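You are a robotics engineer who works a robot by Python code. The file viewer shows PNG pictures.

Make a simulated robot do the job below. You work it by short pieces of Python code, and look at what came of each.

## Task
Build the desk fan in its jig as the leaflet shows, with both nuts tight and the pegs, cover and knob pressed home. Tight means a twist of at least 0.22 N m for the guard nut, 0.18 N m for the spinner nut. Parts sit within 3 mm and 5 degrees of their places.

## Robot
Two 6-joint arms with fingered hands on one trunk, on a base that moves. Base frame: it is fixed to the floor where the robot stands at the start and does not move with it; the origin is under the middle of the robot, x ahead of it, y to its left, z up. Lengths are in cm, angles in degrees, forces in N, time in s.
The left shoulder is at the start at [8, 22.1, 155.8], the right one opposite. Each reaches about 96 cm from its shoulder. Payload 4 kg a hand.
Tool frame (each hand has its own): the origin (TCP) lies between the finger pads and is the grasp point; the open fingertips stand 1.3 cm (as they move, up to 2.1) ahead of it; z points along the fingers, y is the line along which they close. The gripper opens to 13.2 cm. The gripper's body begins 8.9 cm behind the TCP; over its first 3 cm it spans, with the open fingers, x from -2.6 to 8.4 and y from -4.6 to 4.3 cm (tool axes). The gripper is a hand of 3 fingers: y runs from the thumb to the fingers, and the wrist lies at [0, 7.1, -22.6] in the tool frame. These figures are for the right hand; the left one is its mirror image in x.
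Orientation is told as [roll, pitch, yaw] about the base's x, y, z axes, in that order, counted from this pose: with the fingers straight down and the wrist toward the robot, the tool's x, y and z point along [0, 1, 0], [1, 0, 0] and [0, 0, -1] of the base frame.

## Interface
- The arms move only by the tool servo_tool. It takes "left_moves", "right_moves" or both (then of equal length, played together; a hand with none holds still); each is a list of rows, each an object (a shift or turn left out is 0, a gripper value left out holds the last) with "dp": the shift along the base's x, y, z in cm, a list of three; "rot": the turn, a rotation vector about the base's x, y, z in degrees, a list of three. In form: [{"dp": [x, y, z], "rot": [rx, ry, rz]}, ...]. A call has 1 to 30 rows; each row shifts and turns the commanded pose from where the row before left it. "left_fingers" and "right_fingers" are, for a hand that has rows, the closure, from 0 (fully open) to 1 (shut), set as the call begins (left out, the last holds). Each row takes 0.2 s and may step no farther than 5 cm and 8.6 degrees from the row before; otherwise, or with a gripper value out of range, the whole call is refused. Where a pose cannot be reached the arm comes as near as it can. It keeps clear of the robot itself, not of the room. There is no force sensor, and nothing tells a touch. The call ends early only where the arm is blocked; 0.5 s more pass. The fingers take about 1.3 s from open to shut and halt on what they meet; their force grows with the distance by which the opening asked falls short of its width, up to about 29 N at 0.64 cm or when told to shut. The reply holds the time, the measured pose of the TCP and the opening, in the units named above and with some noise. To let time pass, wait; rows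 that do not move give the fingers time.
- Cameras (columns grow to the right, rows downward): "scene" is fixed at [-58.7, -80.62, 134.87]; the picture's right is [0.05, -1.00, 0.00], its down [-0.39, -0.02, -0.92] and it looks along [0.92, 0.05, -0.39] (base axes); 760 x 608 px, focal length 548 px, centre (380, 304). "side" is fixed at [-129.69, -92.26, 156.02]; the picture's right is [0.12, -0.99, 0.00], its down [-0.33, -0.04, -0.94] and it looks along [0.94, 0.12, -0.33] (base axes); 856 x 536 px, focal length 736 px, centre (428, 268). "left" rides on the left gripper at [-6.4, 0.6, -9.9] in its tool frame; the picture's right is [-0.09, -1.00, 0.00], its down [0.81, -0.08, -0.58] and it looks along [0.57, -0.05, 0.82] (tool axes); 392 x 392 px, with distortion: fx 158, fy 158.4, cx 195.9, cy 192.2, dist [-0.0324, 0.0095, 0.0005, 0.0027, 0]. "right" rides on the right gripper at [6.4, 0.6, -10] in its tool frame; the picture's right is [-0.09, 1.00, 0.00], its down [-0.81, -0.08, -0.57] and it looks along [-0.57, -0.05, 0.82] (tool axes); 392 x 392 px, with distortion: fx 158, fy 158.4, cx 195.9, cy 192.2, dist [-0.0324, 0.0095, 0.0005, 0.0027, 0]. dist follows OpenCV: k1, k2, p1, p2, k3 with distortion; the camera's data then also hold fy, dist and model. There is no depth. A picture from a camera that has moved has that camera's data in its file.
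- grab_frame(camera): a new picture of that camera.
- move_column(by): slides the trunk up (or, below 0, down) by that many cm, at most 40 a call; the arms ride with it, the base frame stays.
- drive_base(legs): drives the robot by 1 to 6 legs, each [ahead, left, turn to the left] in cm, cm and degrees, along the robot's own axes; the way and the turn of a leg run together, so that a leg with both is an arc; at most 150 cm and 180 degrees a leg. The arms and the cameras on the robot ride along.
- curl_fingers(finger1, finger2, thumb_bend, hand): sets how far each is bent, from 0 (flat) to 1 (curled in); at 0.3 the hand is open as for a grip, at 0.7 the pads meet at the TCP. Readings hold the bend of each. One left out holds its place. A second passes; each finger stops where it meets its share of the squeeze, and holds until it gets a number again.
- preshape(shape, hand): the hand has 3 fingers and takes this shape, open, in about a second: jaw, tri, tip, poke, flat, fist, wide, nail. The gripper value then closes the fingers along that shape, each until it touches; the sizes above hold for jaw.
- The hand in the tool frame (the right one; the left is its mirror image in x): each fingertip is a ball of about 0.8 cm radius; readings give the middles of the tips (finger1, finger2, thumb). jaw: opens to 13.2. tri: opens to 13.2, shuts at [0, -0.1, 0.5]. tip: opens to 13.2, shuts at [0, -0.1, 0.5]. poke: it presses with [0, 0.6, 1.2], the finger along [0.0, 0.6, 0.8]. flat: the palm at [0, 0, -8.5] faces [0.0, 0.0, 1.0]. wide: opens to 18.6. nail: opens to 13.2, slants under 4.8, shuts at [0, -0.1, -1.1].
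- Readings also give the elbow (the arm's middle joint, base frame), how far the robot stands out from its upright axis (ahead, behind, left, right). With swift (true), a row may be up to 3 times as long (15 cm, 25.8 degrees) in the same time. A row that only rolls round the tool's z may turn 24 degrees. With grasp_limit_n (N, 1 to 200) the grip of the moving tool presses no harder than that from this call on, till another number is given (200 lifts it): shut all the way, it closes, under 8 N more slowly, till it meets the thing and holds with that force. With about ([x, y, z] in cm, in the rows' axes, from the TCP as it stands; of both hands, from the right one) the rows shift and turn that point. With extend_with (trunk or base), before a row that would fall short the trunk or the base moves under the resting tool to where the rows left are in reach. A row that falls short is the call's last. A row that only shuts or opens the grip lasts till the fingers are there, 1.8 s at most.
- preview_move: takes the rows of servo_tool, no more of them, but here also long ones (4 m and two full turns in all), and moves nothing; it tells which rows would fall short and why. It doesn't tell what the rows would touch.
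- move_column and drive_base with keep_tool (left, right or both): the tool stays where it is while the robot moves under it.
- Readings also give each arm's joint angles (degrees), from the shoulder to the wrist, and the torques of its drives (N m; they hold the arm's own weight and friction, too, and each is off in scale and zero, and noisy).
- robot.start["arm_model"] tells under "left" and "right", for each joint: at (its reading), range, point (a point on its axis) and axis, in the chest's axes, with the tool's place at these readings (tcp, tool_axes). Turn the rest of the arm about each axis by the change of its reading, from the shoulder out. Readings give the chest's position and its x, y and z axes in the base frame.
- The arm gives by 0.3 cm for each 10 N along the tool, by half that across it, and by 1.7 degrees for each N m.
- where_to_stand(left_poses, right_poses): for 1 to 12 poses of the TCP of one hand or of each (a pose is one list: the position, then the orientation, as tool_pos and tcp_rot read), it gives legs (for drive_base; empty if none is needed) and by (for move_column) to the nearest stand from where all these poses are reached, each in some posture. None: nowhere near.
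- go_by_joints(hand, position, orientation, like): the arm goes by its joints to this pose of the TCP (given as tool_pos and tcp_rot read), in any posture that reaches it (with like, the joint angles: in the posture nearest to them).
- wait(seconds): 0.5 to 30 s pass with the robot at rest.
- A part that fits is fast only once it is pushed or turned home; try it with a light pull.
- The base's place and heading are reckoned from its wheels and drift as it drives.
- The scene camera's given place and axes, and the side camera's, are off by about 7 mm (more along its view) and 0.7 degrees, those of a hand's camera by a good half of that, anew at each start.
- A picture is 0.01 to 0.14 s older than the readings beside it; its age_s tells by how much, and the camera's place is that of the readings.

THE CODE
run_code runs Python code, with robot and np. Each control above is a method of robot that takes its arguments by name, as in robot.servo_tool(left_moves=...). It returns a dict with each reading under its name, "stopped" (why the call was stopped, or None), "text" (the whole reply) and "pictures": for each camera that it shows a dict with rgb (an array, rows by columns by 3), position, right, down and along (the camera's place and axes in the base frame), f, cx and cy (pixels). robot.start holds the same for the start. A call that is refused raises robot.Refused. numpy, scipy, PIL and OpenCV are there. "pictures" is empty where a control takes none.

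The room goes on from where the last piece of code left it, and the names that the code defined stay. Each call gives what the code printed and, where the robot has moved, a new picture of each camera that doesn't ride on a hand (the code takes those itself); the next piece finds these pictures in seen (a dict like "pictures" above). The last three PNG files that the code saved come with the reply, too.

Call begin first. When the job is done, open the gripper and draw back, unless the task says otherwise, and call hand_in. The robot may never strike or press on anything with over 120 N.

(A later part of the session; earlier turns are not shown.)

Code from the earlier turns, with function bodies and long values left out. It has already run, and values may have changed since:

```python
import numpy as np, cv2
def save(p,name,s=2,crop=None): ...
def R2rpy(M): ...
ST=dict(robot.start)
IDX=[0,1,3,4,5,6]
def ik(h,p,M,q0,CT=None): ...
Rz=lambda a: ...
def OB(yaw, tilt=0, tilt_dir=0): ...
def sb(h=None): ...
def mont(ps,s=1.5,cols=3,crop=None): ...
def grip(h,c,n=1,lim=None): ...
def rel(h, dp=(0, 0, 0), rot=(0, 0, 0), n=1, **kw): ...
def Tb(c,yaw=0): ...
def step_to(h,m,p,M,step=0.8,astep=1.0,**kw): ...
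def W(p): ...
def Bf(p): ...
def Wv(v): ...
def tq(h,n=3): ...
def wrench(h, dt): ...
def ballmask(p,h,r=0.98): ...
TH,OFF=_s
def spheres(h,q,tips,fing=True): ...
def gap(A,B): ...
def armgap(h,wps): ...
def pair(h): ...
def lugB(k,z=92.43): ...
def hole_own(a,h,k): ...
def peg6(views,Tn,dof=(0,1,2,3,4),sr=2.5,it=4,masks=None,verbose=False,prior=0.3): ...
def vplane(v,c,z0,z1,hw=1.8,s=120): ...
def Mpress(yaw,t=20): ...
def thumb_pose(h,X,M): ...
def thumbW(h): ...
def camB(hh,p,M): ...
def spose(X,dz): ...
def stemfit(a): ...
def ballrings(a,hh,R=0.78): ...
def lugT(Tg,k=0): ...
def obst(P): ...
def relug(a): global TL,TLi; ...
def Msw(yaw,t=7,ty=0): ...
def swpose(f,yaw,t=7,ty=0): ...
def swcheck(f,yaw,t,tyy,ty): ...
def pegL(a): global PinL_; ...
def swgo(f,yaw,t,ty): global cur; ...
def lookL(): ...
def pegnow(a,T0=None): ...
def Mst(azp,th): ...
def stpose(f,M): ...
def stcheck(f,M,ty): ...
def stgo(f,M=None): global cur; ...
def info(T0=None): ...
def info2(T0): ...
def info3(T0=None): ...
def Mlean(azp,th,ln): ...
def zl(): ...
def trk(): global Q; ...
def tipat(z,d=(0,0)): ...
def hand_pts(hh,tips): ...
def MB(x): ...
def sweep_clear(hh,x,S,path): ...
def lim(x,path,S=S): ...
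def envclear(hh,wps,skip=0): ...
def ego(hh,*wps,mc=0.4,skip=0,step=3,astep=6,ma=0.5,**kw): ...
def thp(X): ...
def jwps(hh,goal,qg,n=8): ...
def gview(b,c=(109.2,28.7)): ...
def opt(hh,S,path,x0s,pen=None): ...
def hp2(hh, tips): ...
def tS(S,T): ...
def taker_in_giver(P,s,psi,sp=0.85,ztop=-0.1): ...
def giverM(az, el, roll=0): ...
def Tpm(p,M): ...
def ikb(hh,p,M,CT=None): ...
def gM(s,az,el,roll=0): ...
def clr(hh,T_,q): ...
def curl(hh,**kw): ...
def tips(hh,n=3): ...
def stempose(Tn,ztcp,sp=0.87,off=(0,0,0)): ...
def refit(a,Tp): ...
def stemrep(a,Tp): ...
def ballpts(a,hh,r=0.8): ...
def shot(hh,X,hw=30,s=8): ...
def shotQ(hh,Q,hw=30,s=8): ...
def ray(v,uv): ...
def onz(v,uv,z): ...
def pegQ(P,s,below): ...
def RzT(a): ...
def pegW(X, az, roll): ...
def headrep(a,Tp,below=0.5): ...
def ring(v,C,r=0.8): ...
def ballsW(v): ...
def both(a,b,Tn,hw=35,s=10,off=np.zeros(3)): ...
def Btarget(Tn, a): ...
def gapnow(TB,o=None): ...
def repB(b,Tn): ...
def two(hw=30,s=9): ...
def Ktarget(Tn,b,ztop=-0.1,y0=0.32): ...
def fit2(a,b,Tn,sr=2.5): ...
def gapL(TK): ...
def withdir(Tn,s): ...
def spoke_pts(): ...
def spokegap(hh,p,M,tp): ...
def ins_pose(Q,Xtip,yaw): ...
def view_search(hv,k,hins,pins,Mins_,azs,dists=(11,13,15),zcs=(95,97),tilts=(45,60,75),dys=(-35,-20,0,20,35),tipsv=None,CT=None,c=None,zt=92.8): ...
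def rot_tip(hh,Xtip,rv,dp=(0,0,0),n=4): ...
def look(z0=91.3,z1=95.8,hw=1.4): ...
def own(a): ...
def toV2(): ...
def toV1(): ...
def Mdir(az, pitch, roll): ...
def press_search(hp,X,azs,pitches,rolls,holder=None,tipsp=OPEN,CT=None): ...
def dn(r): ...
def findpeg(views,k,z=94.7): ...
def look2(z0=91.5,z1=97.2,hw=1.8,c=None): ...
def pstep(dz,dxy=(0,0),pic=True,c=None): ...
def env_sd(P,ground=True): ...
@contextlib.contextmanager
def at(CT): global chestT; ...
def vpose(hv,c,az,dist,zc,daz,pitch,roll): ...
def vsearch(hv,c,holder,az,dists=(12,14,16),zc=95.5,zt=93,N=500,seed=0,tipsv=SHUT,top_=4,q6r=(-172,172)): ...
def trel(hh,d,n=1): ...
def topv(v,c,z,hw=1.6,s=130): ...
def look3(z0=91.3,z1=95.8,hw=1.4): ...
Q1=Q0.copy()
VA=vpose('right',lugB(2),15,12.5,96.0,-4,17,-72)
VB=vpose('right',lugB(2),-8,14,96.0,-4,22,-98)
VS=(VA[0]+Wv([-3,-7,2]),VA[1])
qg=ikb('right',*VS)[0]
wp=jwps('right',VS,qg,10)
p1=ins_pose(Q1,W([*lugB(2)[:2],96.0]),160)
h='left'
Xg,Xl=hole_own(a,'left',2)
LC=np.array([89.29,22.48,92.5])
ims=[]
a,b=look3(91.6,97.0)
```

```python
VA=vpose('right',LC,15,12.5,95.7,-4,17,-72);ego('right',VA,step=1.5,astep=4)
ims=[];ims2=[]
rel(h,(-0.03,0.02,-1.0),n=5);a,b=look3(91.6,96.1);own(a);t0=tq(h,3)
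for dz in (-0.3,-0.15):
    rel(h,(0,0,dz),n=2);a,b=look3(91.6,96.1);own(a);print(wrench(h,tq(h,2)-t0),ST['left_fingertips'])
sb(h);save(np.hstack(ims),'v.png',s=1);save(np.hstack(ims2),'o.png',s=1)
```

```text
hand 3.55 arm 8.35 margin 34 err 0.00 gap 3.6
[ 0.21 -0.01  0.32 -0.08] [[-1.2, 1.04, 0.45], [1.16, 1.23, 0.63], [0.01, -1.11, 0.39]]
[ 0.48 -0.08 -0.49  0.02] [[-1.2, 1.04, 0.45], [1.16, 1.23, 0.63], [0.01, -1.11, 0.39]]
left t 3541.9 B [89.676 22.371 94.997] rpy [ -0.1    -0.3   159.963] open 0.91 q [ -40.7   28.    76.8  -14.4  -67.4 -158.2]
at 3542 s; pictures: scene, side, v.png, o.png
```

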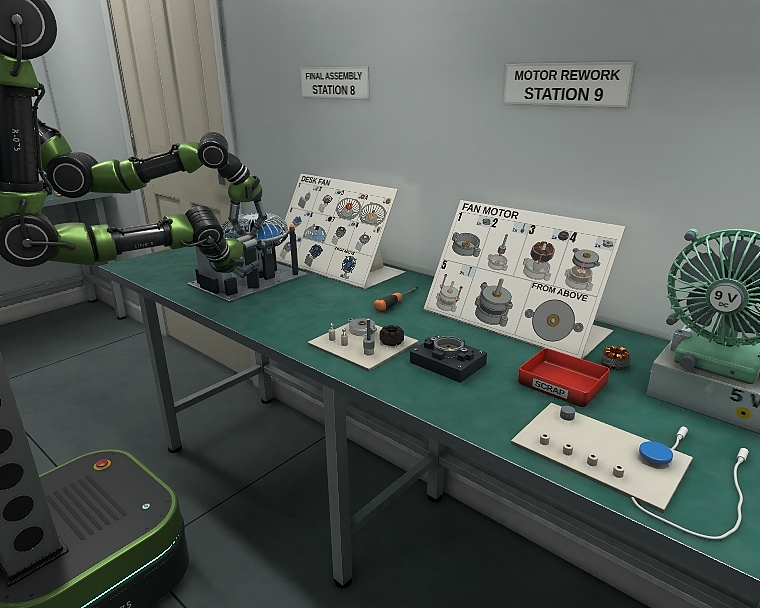

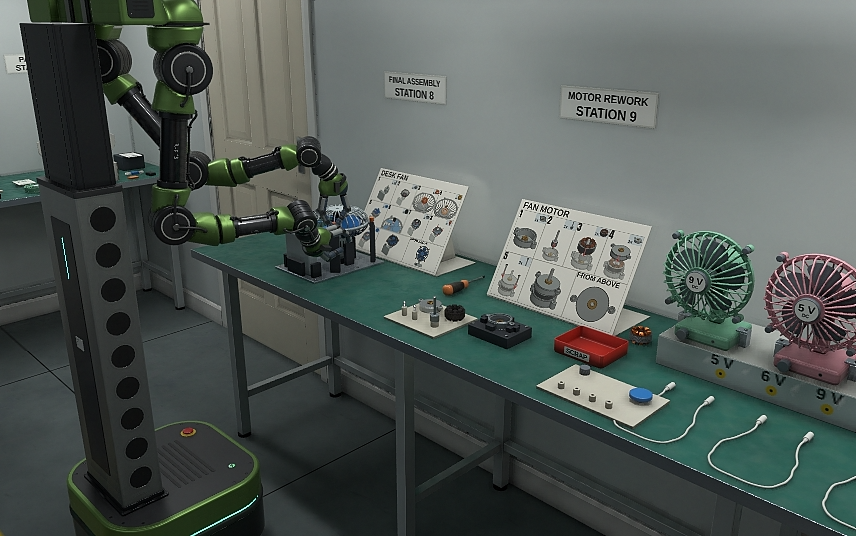

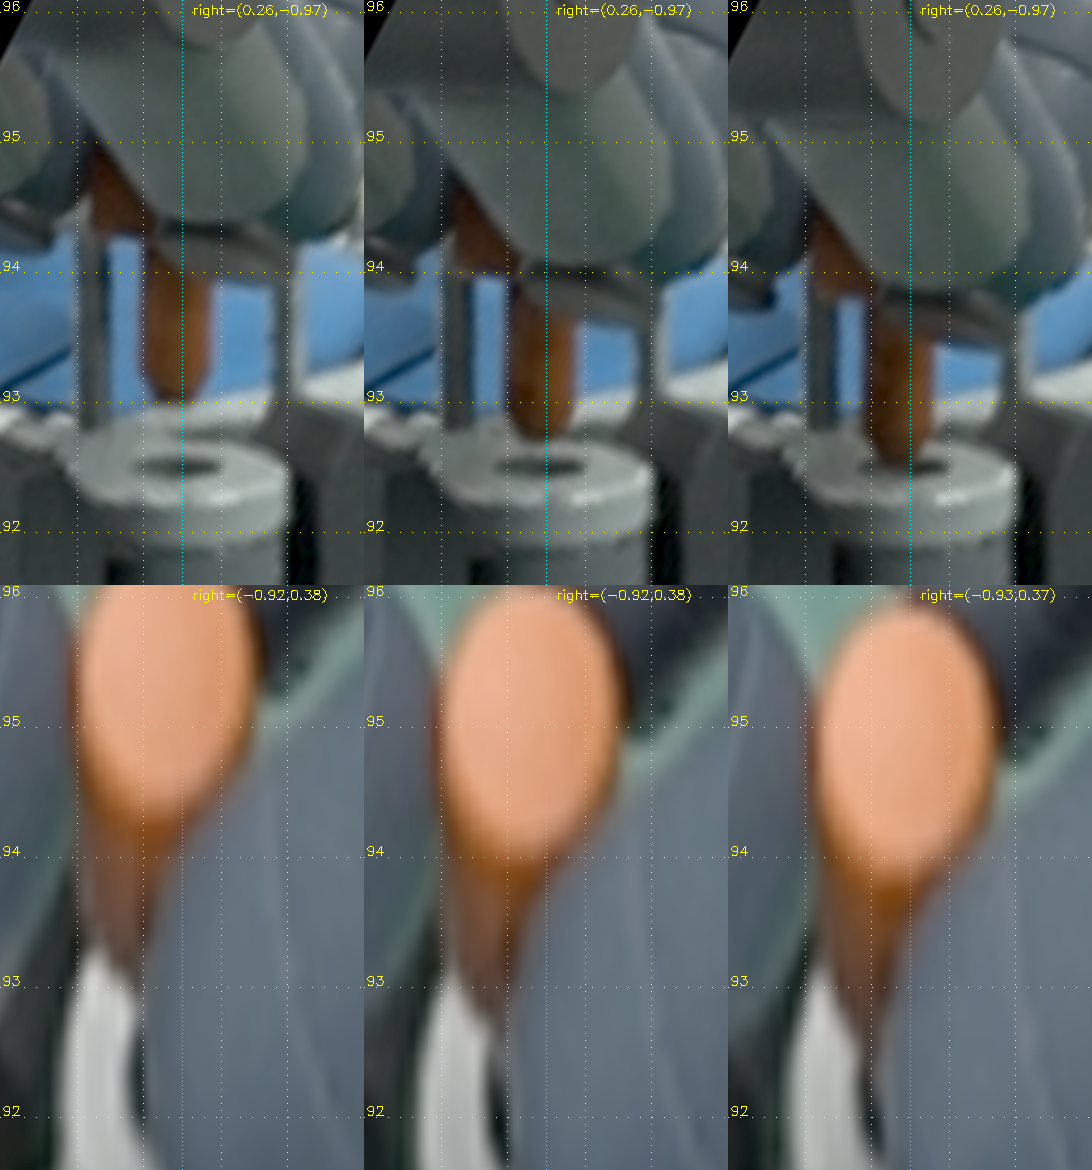

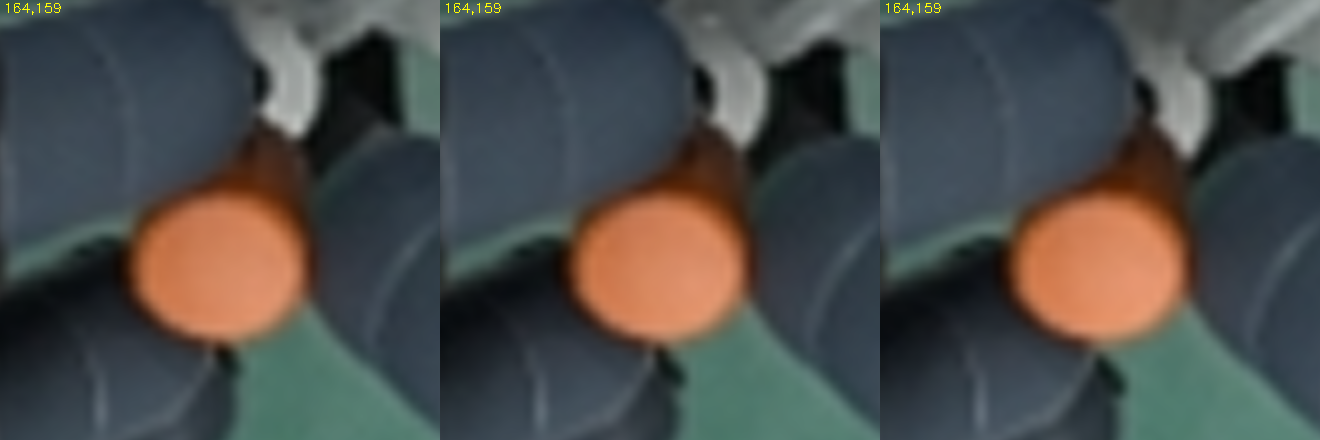

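```python
ims=[];ims2=[]
for d in ((0.025,-0.035,-0.1),(0,0,-0.1)):
    rel(h,d,n=2);a,b=look3(91.6,96.1);own(a);print(wrench(h,tq(h,2)-t0),ST['left_fingertips'])
sb(h);save(np.hstack(ims),'v.png',s=1);save(np.hstack(ims2),'o.png',s=1)
```

```text
[ 0.24 -0.21 -0.15 -0.02] [[-1.2, 1.04, 0.45], [1.16, 1.23, 0.63], [0.01, -1.11, 0.39]]
[ 0.12 -0.02  0.06  0.  ] [[-1.2, 1.04, 0.45], [1.16, 1.23, 0.63], [0.01, -1.11, 0.39]]
left t 3545.9 B [89.868 22.222 94.817] rpy [ -0.1    -0.3   159.963] open 0.91 q [ -40.7   28.1   76.2  -14.4  -67.  -158.1]
at 3546 s; pictures: scene, side, v.png, o.png
```

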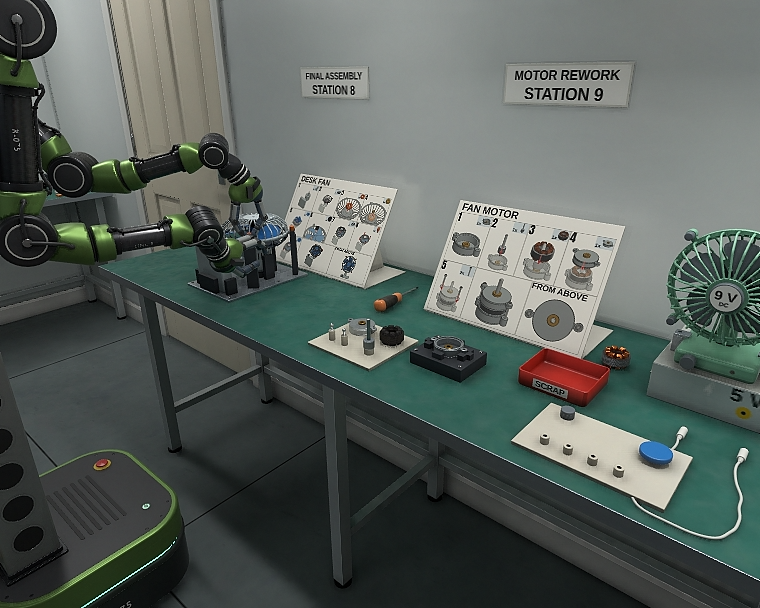

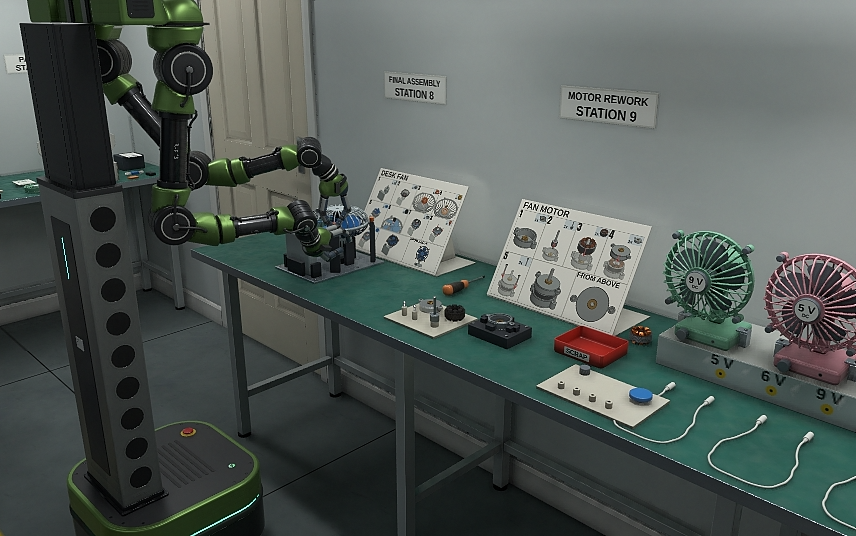

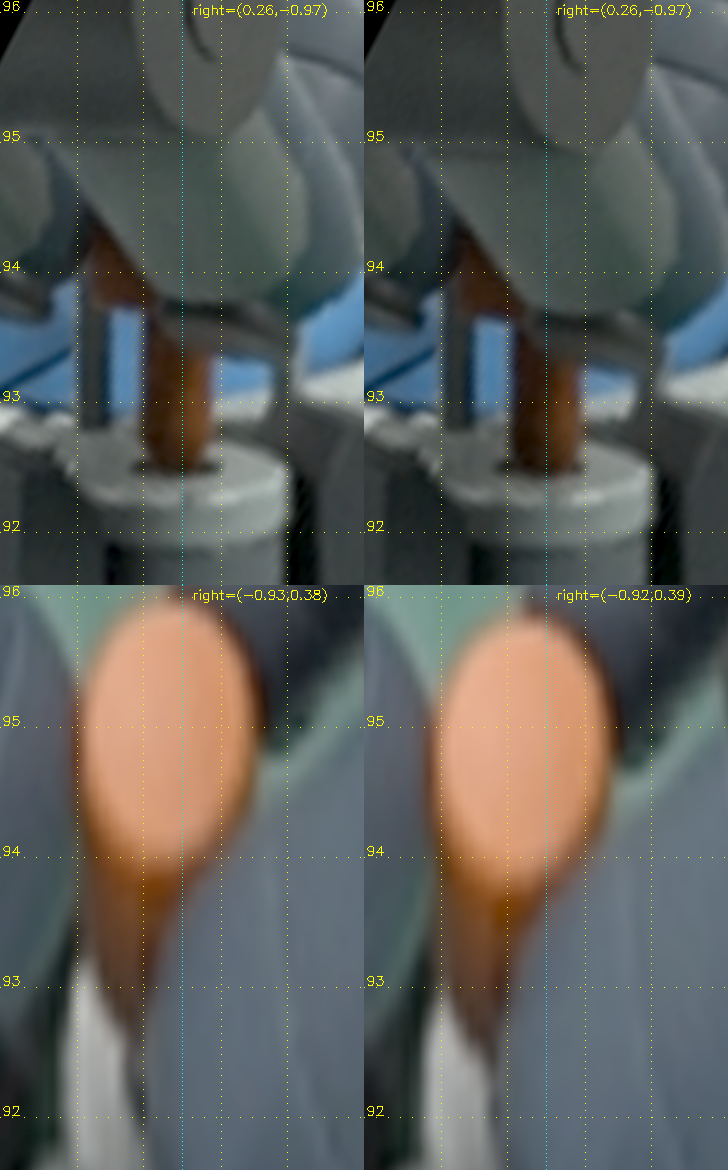

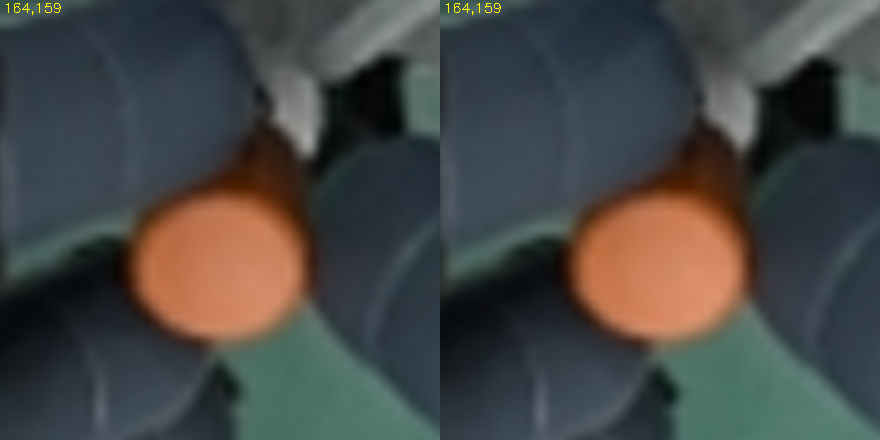

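```python
ims=[];ims2=[]
rel(h,(-0.025,0.03,-0.03),n=2)
curl(h,finger1=0.688,finger2=0.688,thumb_bend=0.695);a,b=look3(91.6,96.1);own(a);print(ST['left_fingertips'])
for d in ((0,0,-0.1),(0,0,-0.1)):
    rel(h,d,n=2);a,b=look3(91.6,96.1);own(a);print(wrench(h,tq(h,2)-t0),ST['left_fingertips'])
sb(h);save(np.hstack(ims),'v.png',s=1);save(np.hstack(ims2),'o.png',s=1)
```

```text
[[-1.26, 1.16, 0.51], [1.16, 1.23, 0.63], [-0.03, -1.14, 0.58]]
[ 0.15 -0.13  0.72 -0.  ] [[-1.26, 1.16, 0.51], [1.16, 1.23, 0.63], [-0.03, -1.14, 0.58]]
[ 0.07 -0.2   0.93 -0.01] [[-1.26, 1.16, 0.51], [1.22, 1.09, 0.57], [-0.03, -1.14, 0.58]]
left t 3552.6 B [89.711 22.554 94.547] rpy [ -0.1    -0.3   159.963] open 1.03 q [ -40.6   27.9   76.2  -14.4  -66.8 -158. ]
at 3553 s; pictures: scene, side, v.png, o.png
```

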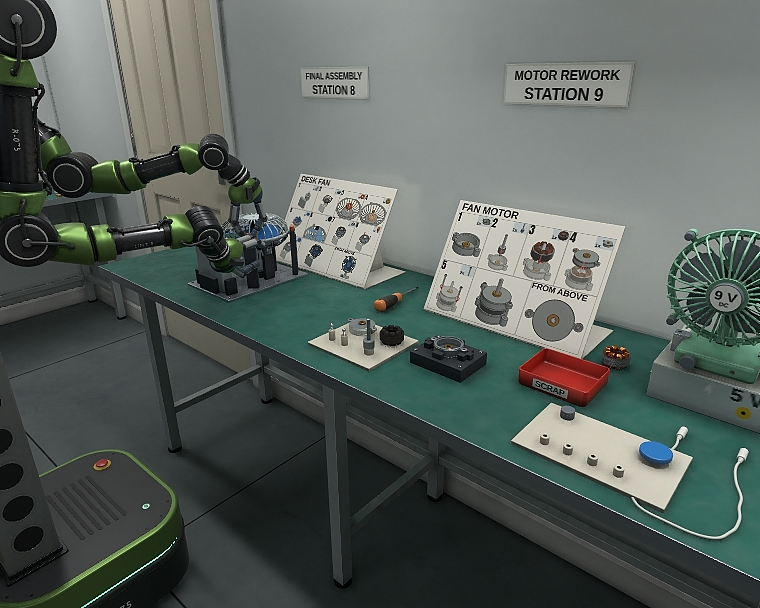

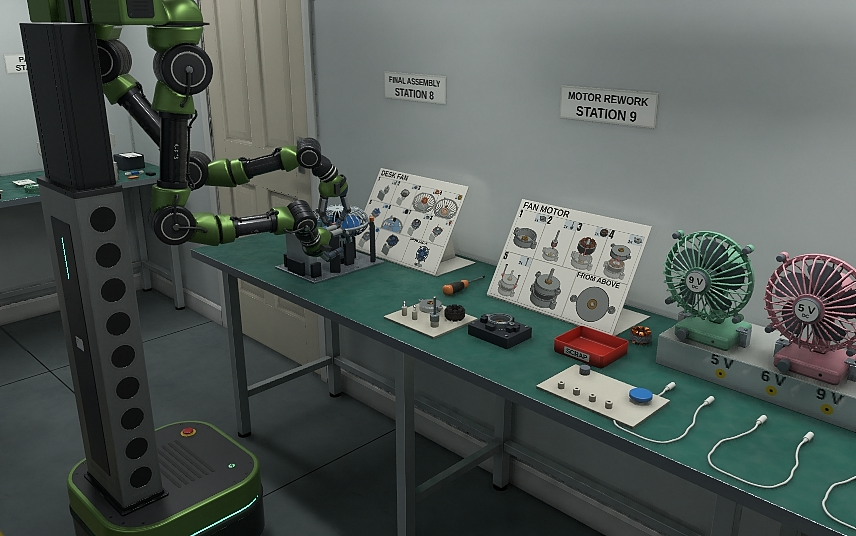

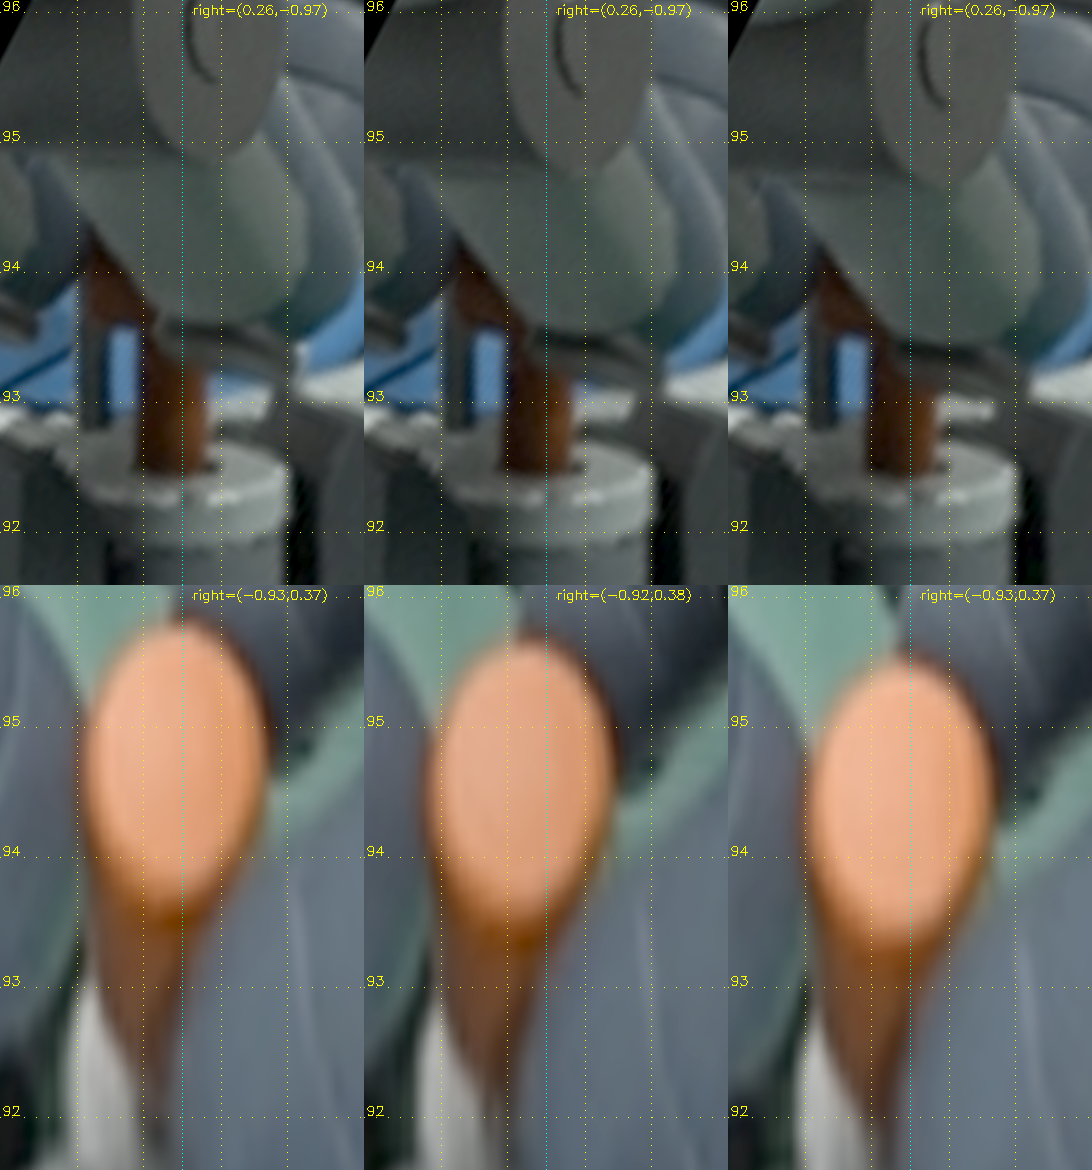

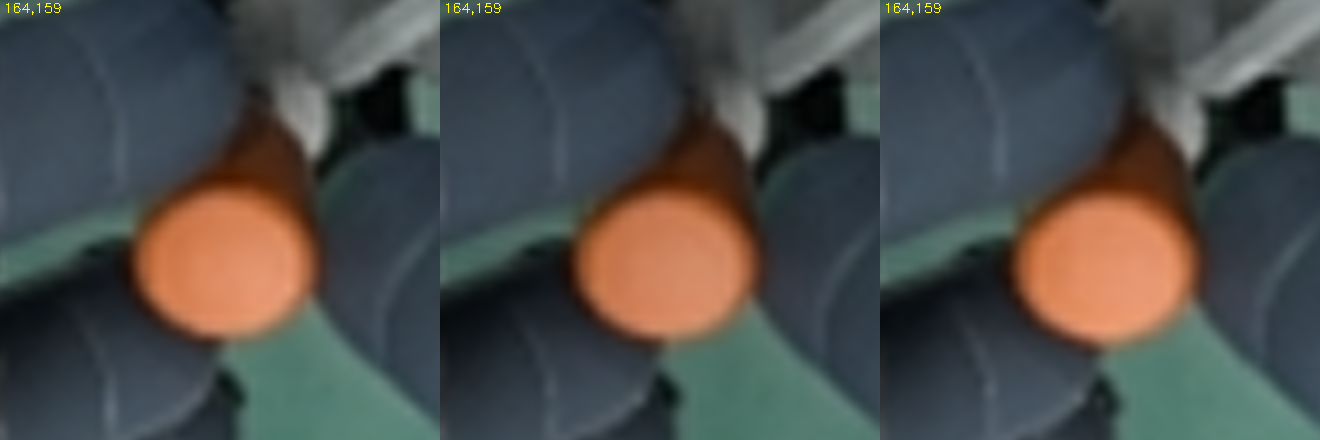

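```python
ims=[];ims2=[]
for f,t in ((0.682,0.689),(0.674,0.682)):
    r=curl(h,finger1=f,finger2=f,thumb_bend=t);a,b=look3(91.6,96.1);own(a);print(ST['left_fingertips'],ST['left_opening'])
save(np.hstack(ims),'v.png',s=1);save(np.hstack(ims2),'o.png',s=1)
```

```text
[[-1.21, 1.09, 0.55], [1.21, 1.09, 0.65], [0.01, -1.26, 0.46]] 1.18
[[-1.2, 1.23, 0.46], [1.21, 1.29, 0.61], [0.01, -1.26, 0.46]] 1.3
at 3555 s; pictures: scene, side, v.png, o.png
```

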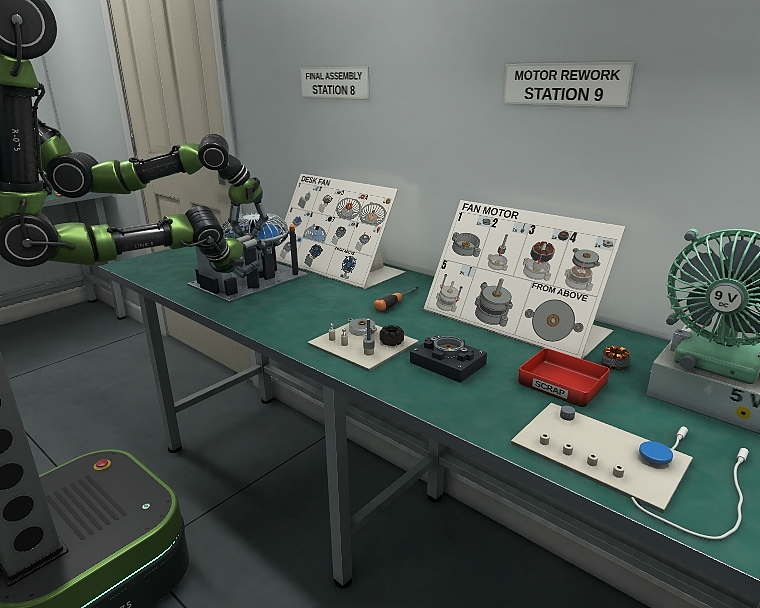

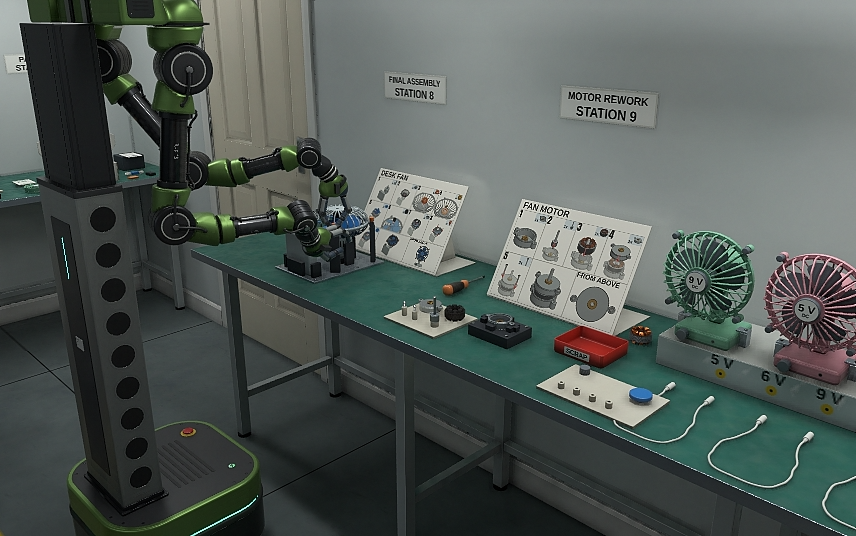

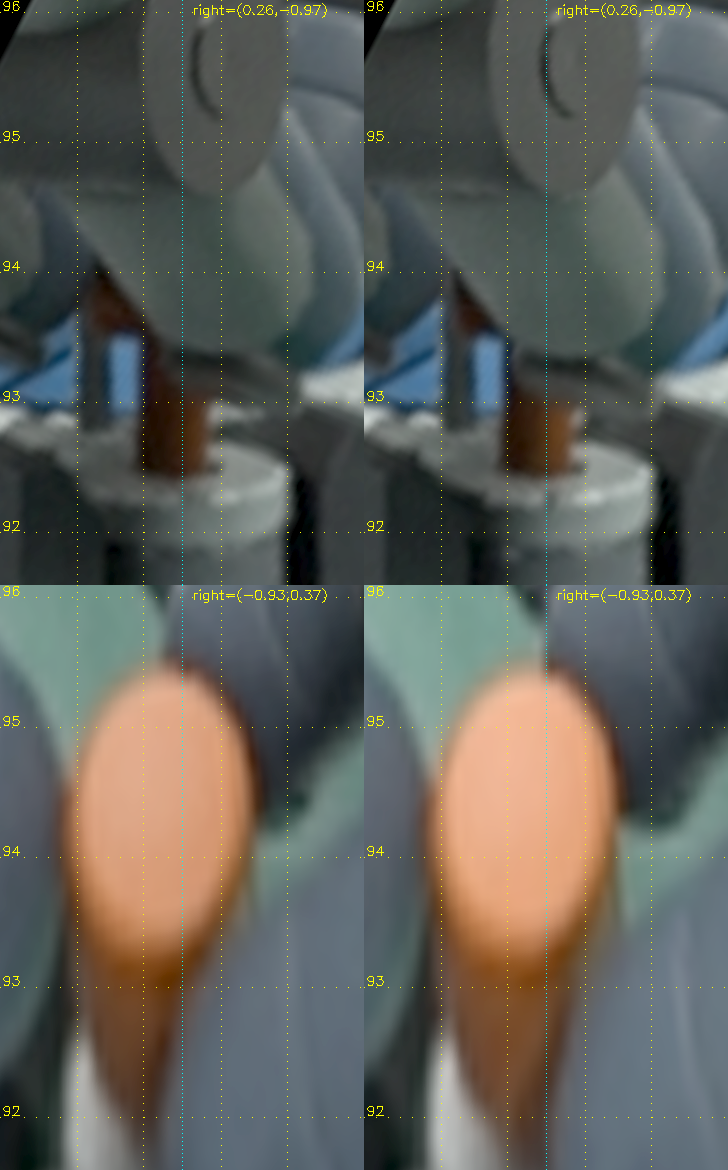

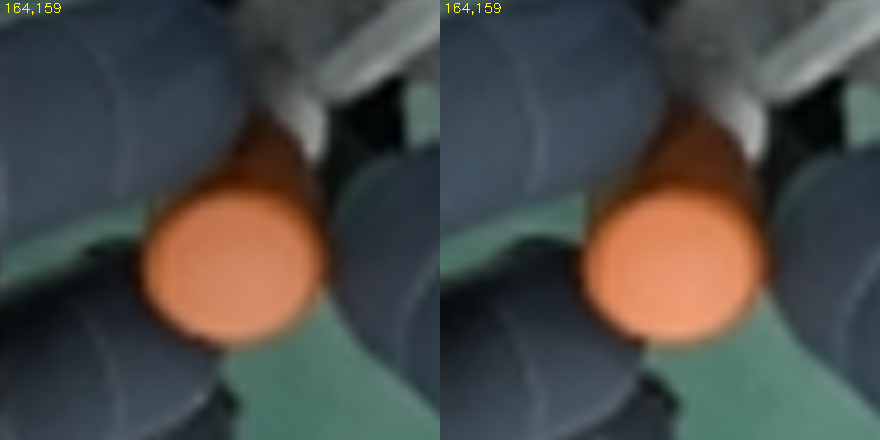

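```python
ims=[];ims2=[]
for f,t in ((0.672,0.672),(0.666,0.662)):
    r=curl(h,finger1=f,finger2=f,thumb_bend=t);a,b=look3(91.6,96.1);own(a);print(ST['left_fingertips'],ST['left_opening'])
save(np.hstack(ims),'v.png',s=1);save(np.hstack(ims2),'o.png',s=1)
```

```text
[[-1.2, 1.23, 0.46], [1.21, 1.29, 0.61], [0.02, -1.4, 0.4]] 1.45
[[-1.19, 1.5, 0.5], [1.19, 1.37, 0.63], [0.02, -1.59, 0.4]] 1.73
at 3558 s; pictures: scene, side, v.png, o.png
```

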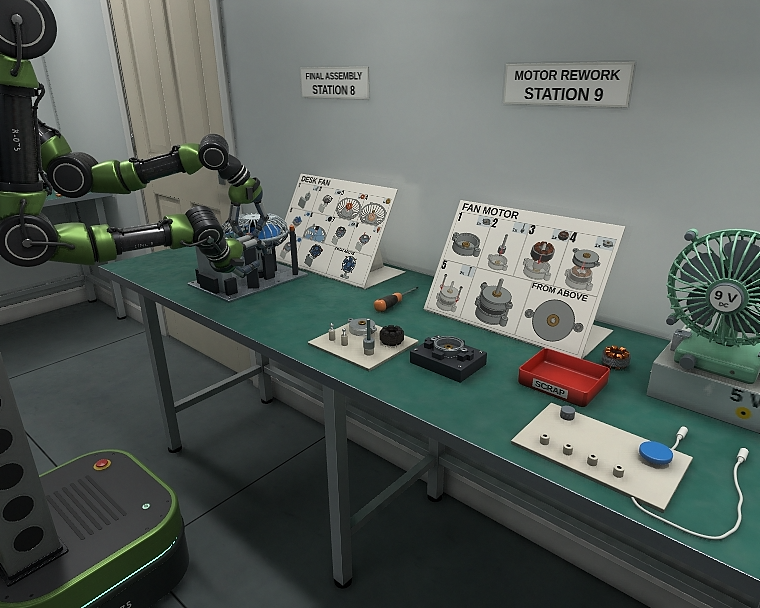

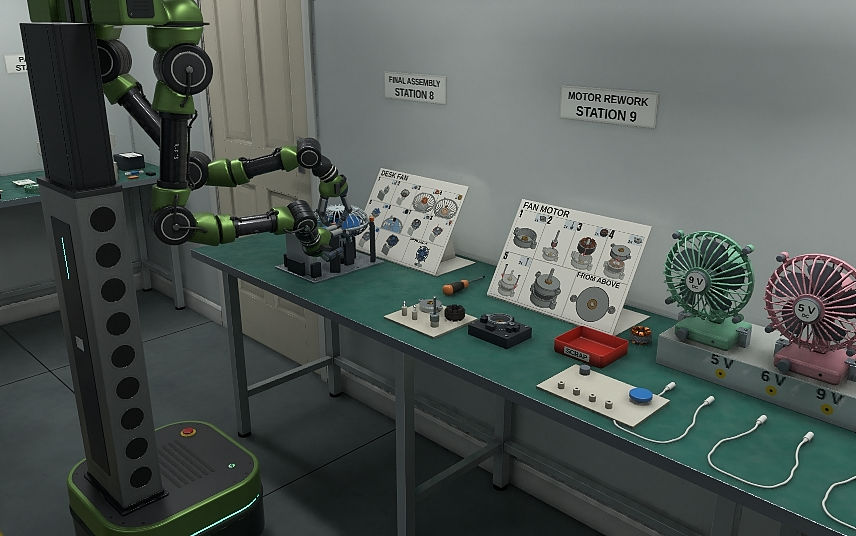

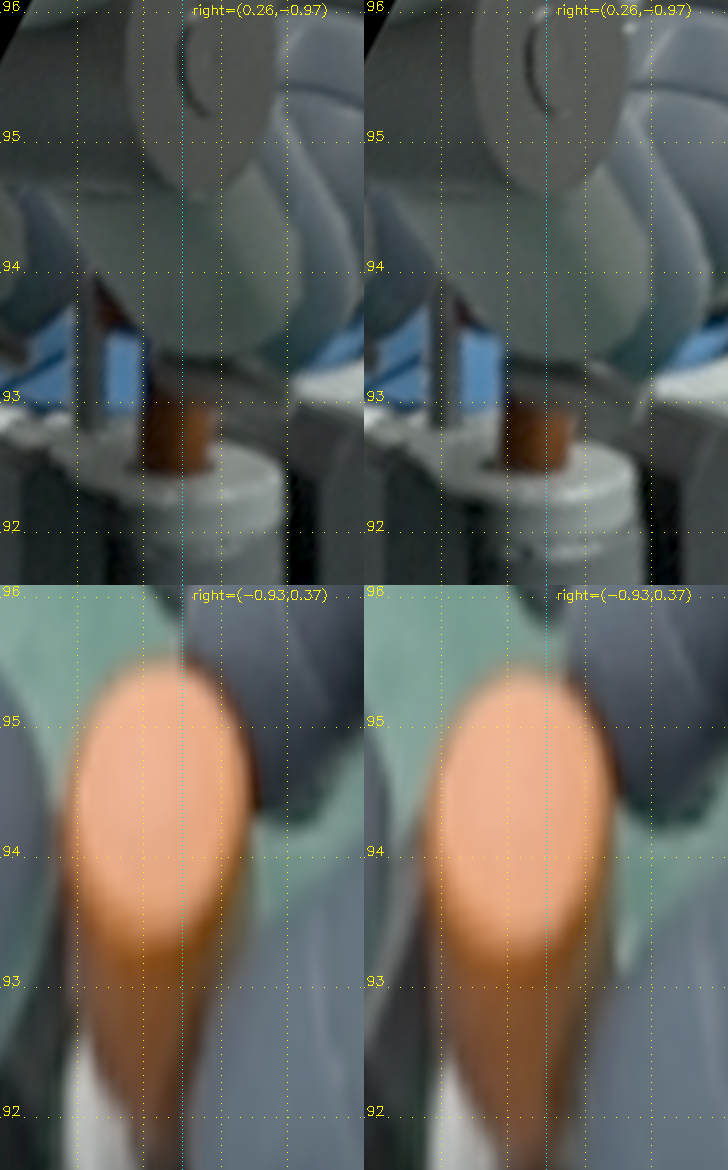

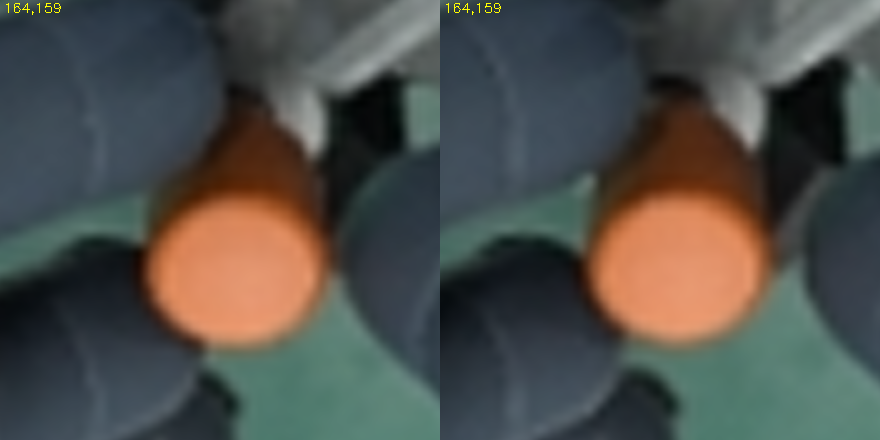

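```python
ims=[]
rel(h,(0.11,-0.04,0.15),n=3);a,b=look3(91.6,96.1)
rel(h,(0,0,0.9),n=4);a,b=look3(91.6,96.1)
rel(h,(0,0,2.5),n=4);a,b=look3(91.6,96.1)
Tp=peg6([a,b],Tb([LC[0],LC[1],94.8]),sr=4,it=5,masks=[ballmask(v,v['h'],0.9) for v in (a,b)],verbose=True,prior=0.5)
save(np.hstack(ims),'v.png',s=1)
```

```text
peg head centre [89.61 22.6  94.24] stem az 80.0 el -84.6 n 80 med 0.33
at 3563 s; pictures: scene, side, v.png
```

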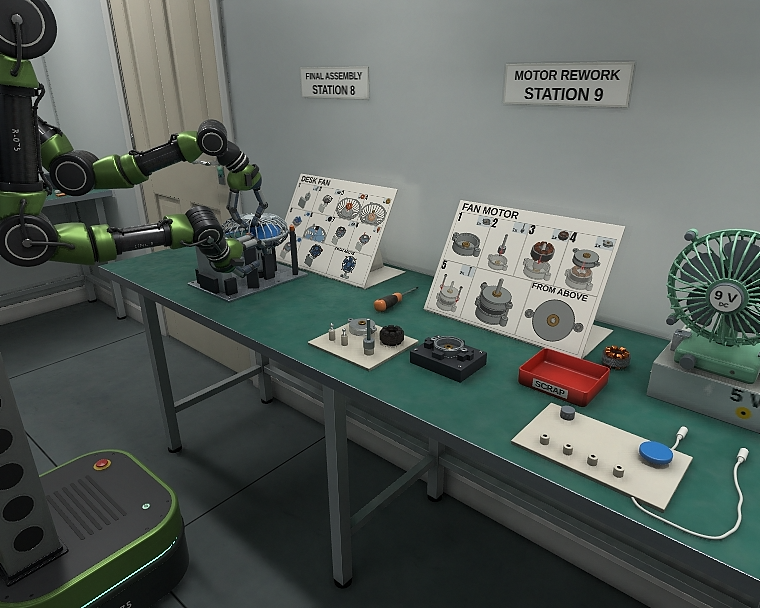

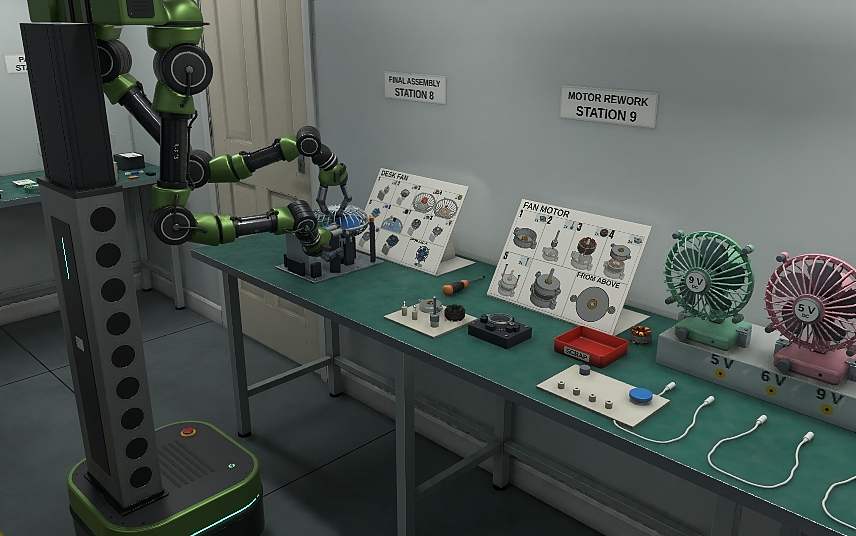

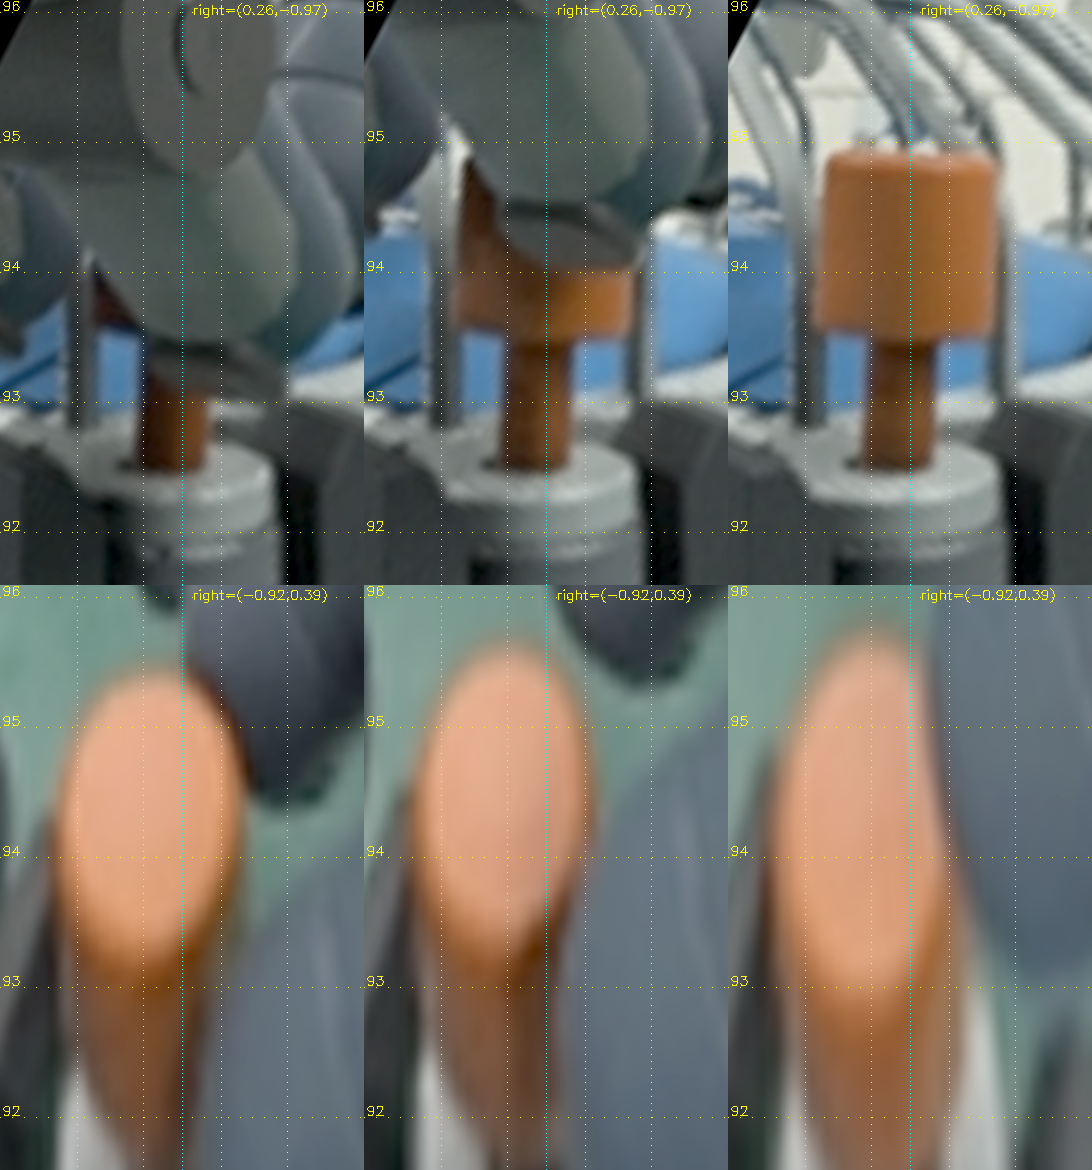

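```python
rel(h,(0,0,3.5),n=3)
ims=[];a,b=look3(91.6,96.1);b15=b
V2=vpose('right',LC,60,13,95.7,-4,22,-90);print(ikb('right',*V2))
ego('right',V2,step=1.5,astep=4)
a,b=look3(91.6,96.1);b60=b
Tp=peg6([b15,b60],Tb([LC[0],LC[1],94.8]),sr=4,it=5,verbose=True,prior=0.3);PC=Bf(Tp[:3,3]);print(PC)
save(np.hstack(ims),'v.png',s=1)
OPENL=[[-1.2,7.4,.5],[1.2,7.4,.5],[0,-7.5,.4]]
Sl=spheres('right',ST['right_joint angles'],ST['right_fingertips'])
for yw in range(140,261,15):
    M=Mpress(yw);p=W([PC[0],PC[1],94.4])-M@np.array(OPENL[2]);q,e,mg=ik('left',p,M,ST['left_joint angles'])
    Sx=hand_pts('left',OPENL);ce=(env_sd((p+Sx[:,:3]@M.T-OFF)@Rz(TH))-Sx[:,3])
    print(yw,q[IDX].round(0),round(e,2),round(mg),'gap',round(gap(Sl,spheres('left',q,OPENL)),1),'spoke',round(spokegap('left',p,M,OPENL),2),'env',ce[3:].min().round(2))
```

```text
(array([ 21.611,  10.288,   0.   ,  83.245,  27.291, -87.543, -77.563]), np.float64(4.946759359394731e-12), np.float64(27.45690446416991))
hand 3.41 arm 10.19 margin 27 err 0.00 gap 6.6
peg head centre [89.46 22.56 94.25] stem az -70.0 el -89.1 n 107 med 0.36
[89.455 22.572 94.881]
140 [ -38.   30.   78.    1.  -89. -182.] 0.0 -10 gap 4.4 spoke 0.65 env 2.45
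155 [ -40.   31.   78.   -5.  -89. -166.] 0.0 6 gap 4.4 spoke 0.65 env 2.34
170 [ -41.   32.   76.  -10.  -91. -150.] 0.0 22 gap 4.4 spoke 0.65 env 2.24
185 [ -42.   33.   74.  -15.  -93. -135.] 0.0 22 gap 4.4 spoke 0.65 env 2.16
200 [ -43.   35.   70.  -18.  -96. -120.] 0.0 19 gap 4.4 spoke 0.65 env 2.1
215 [ -44.   38.   65.  -20.  -99. -105.] 0.0 16 gap 2.0 spoke 0.65 env 2.07
230 [ -44.   41.   60.  -20. -102.  -90.] 0.0 13 gap 0.2 spoke 0.65 env 2.07
245 [ -43.   44.   54.  -19. -104.  -75.] 0.0 11 gap -0.4 spoke 0.65 env 2.09
260 [ -43.   48.   48.  -17. -106.  -60.] 0.0 9 gap -0.9 spoke 0.65 env 2.14
at 3568 s; pictures: scene, side, v.png
```

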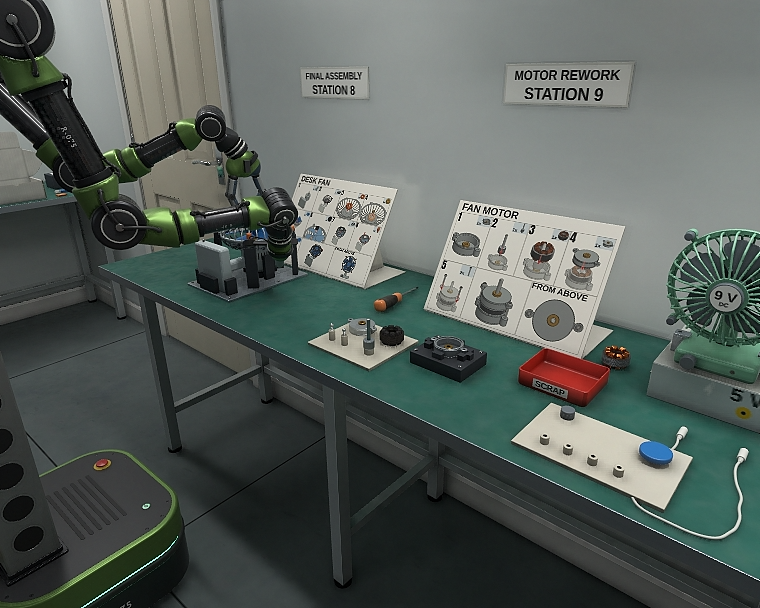

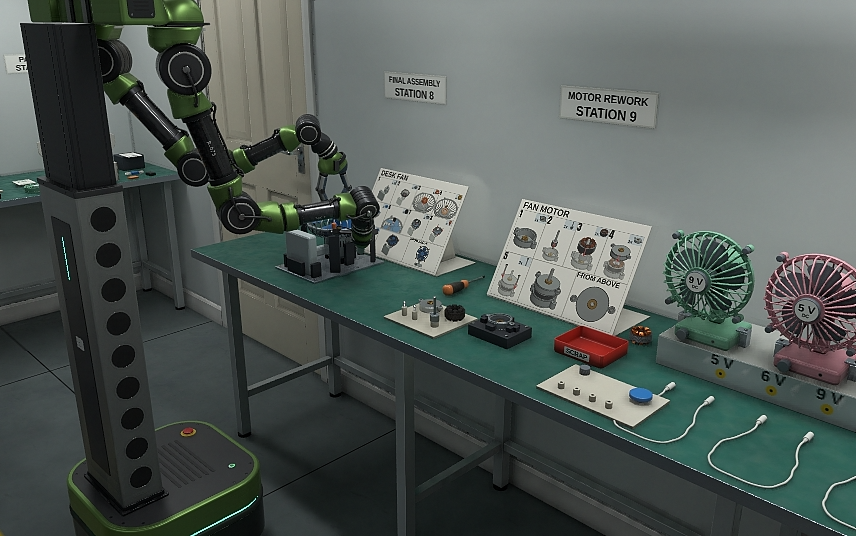

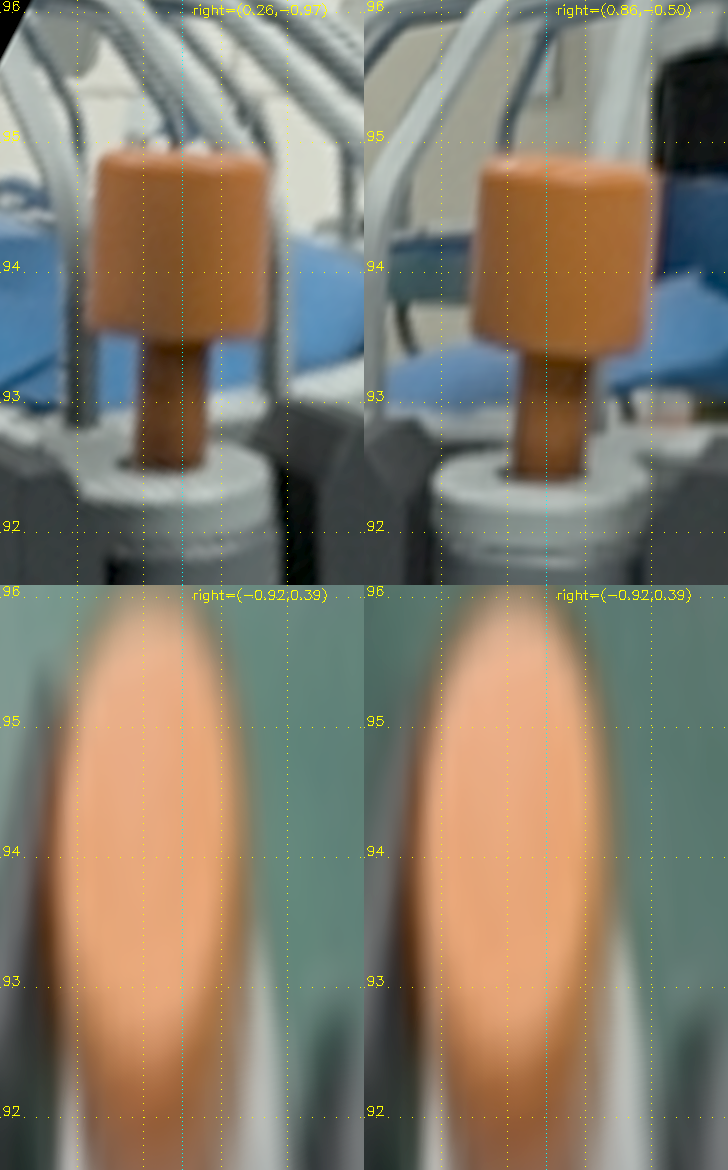

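```python
rel(h,(-3,0,1),n=2)
grip(h,0.0,n=1,lim=200);print(ST['left_fingertips'])
MP=Mpress(172)
ego(h,thumb_pose(h,W([PC[0],PC[1],99.5]),MP),step=1.5,astep=4)
ego(h,thumb_pose(h,W([PC[0]-0.12,PC[1]+0.03,96.7]),MP),step=1.0,astep=4,skip=3)
ims=[];a,b=look3(91.8,98.3,1.6);print(Bf(thumbW(h)))
n_=ims[-1].shape[0]//2;save(np.hstack([ims[-1][:n_],ims[-1][n_:]]),'v.png',s=1)
```

```text
[[-1.19, 7.44, 0.52], [1.19, 7.43, 0.46], [0.0, -7.47, 0.4]]
hand 4.06 arm 18.62 margin 17 err 0.00 gap 5.7
hand 3.98 arm 15.96 margin 21 err 0.00 gap 5.2
[89.407 22.761 96.646]
at 3574 s; pictures: scene, side, v.png
```

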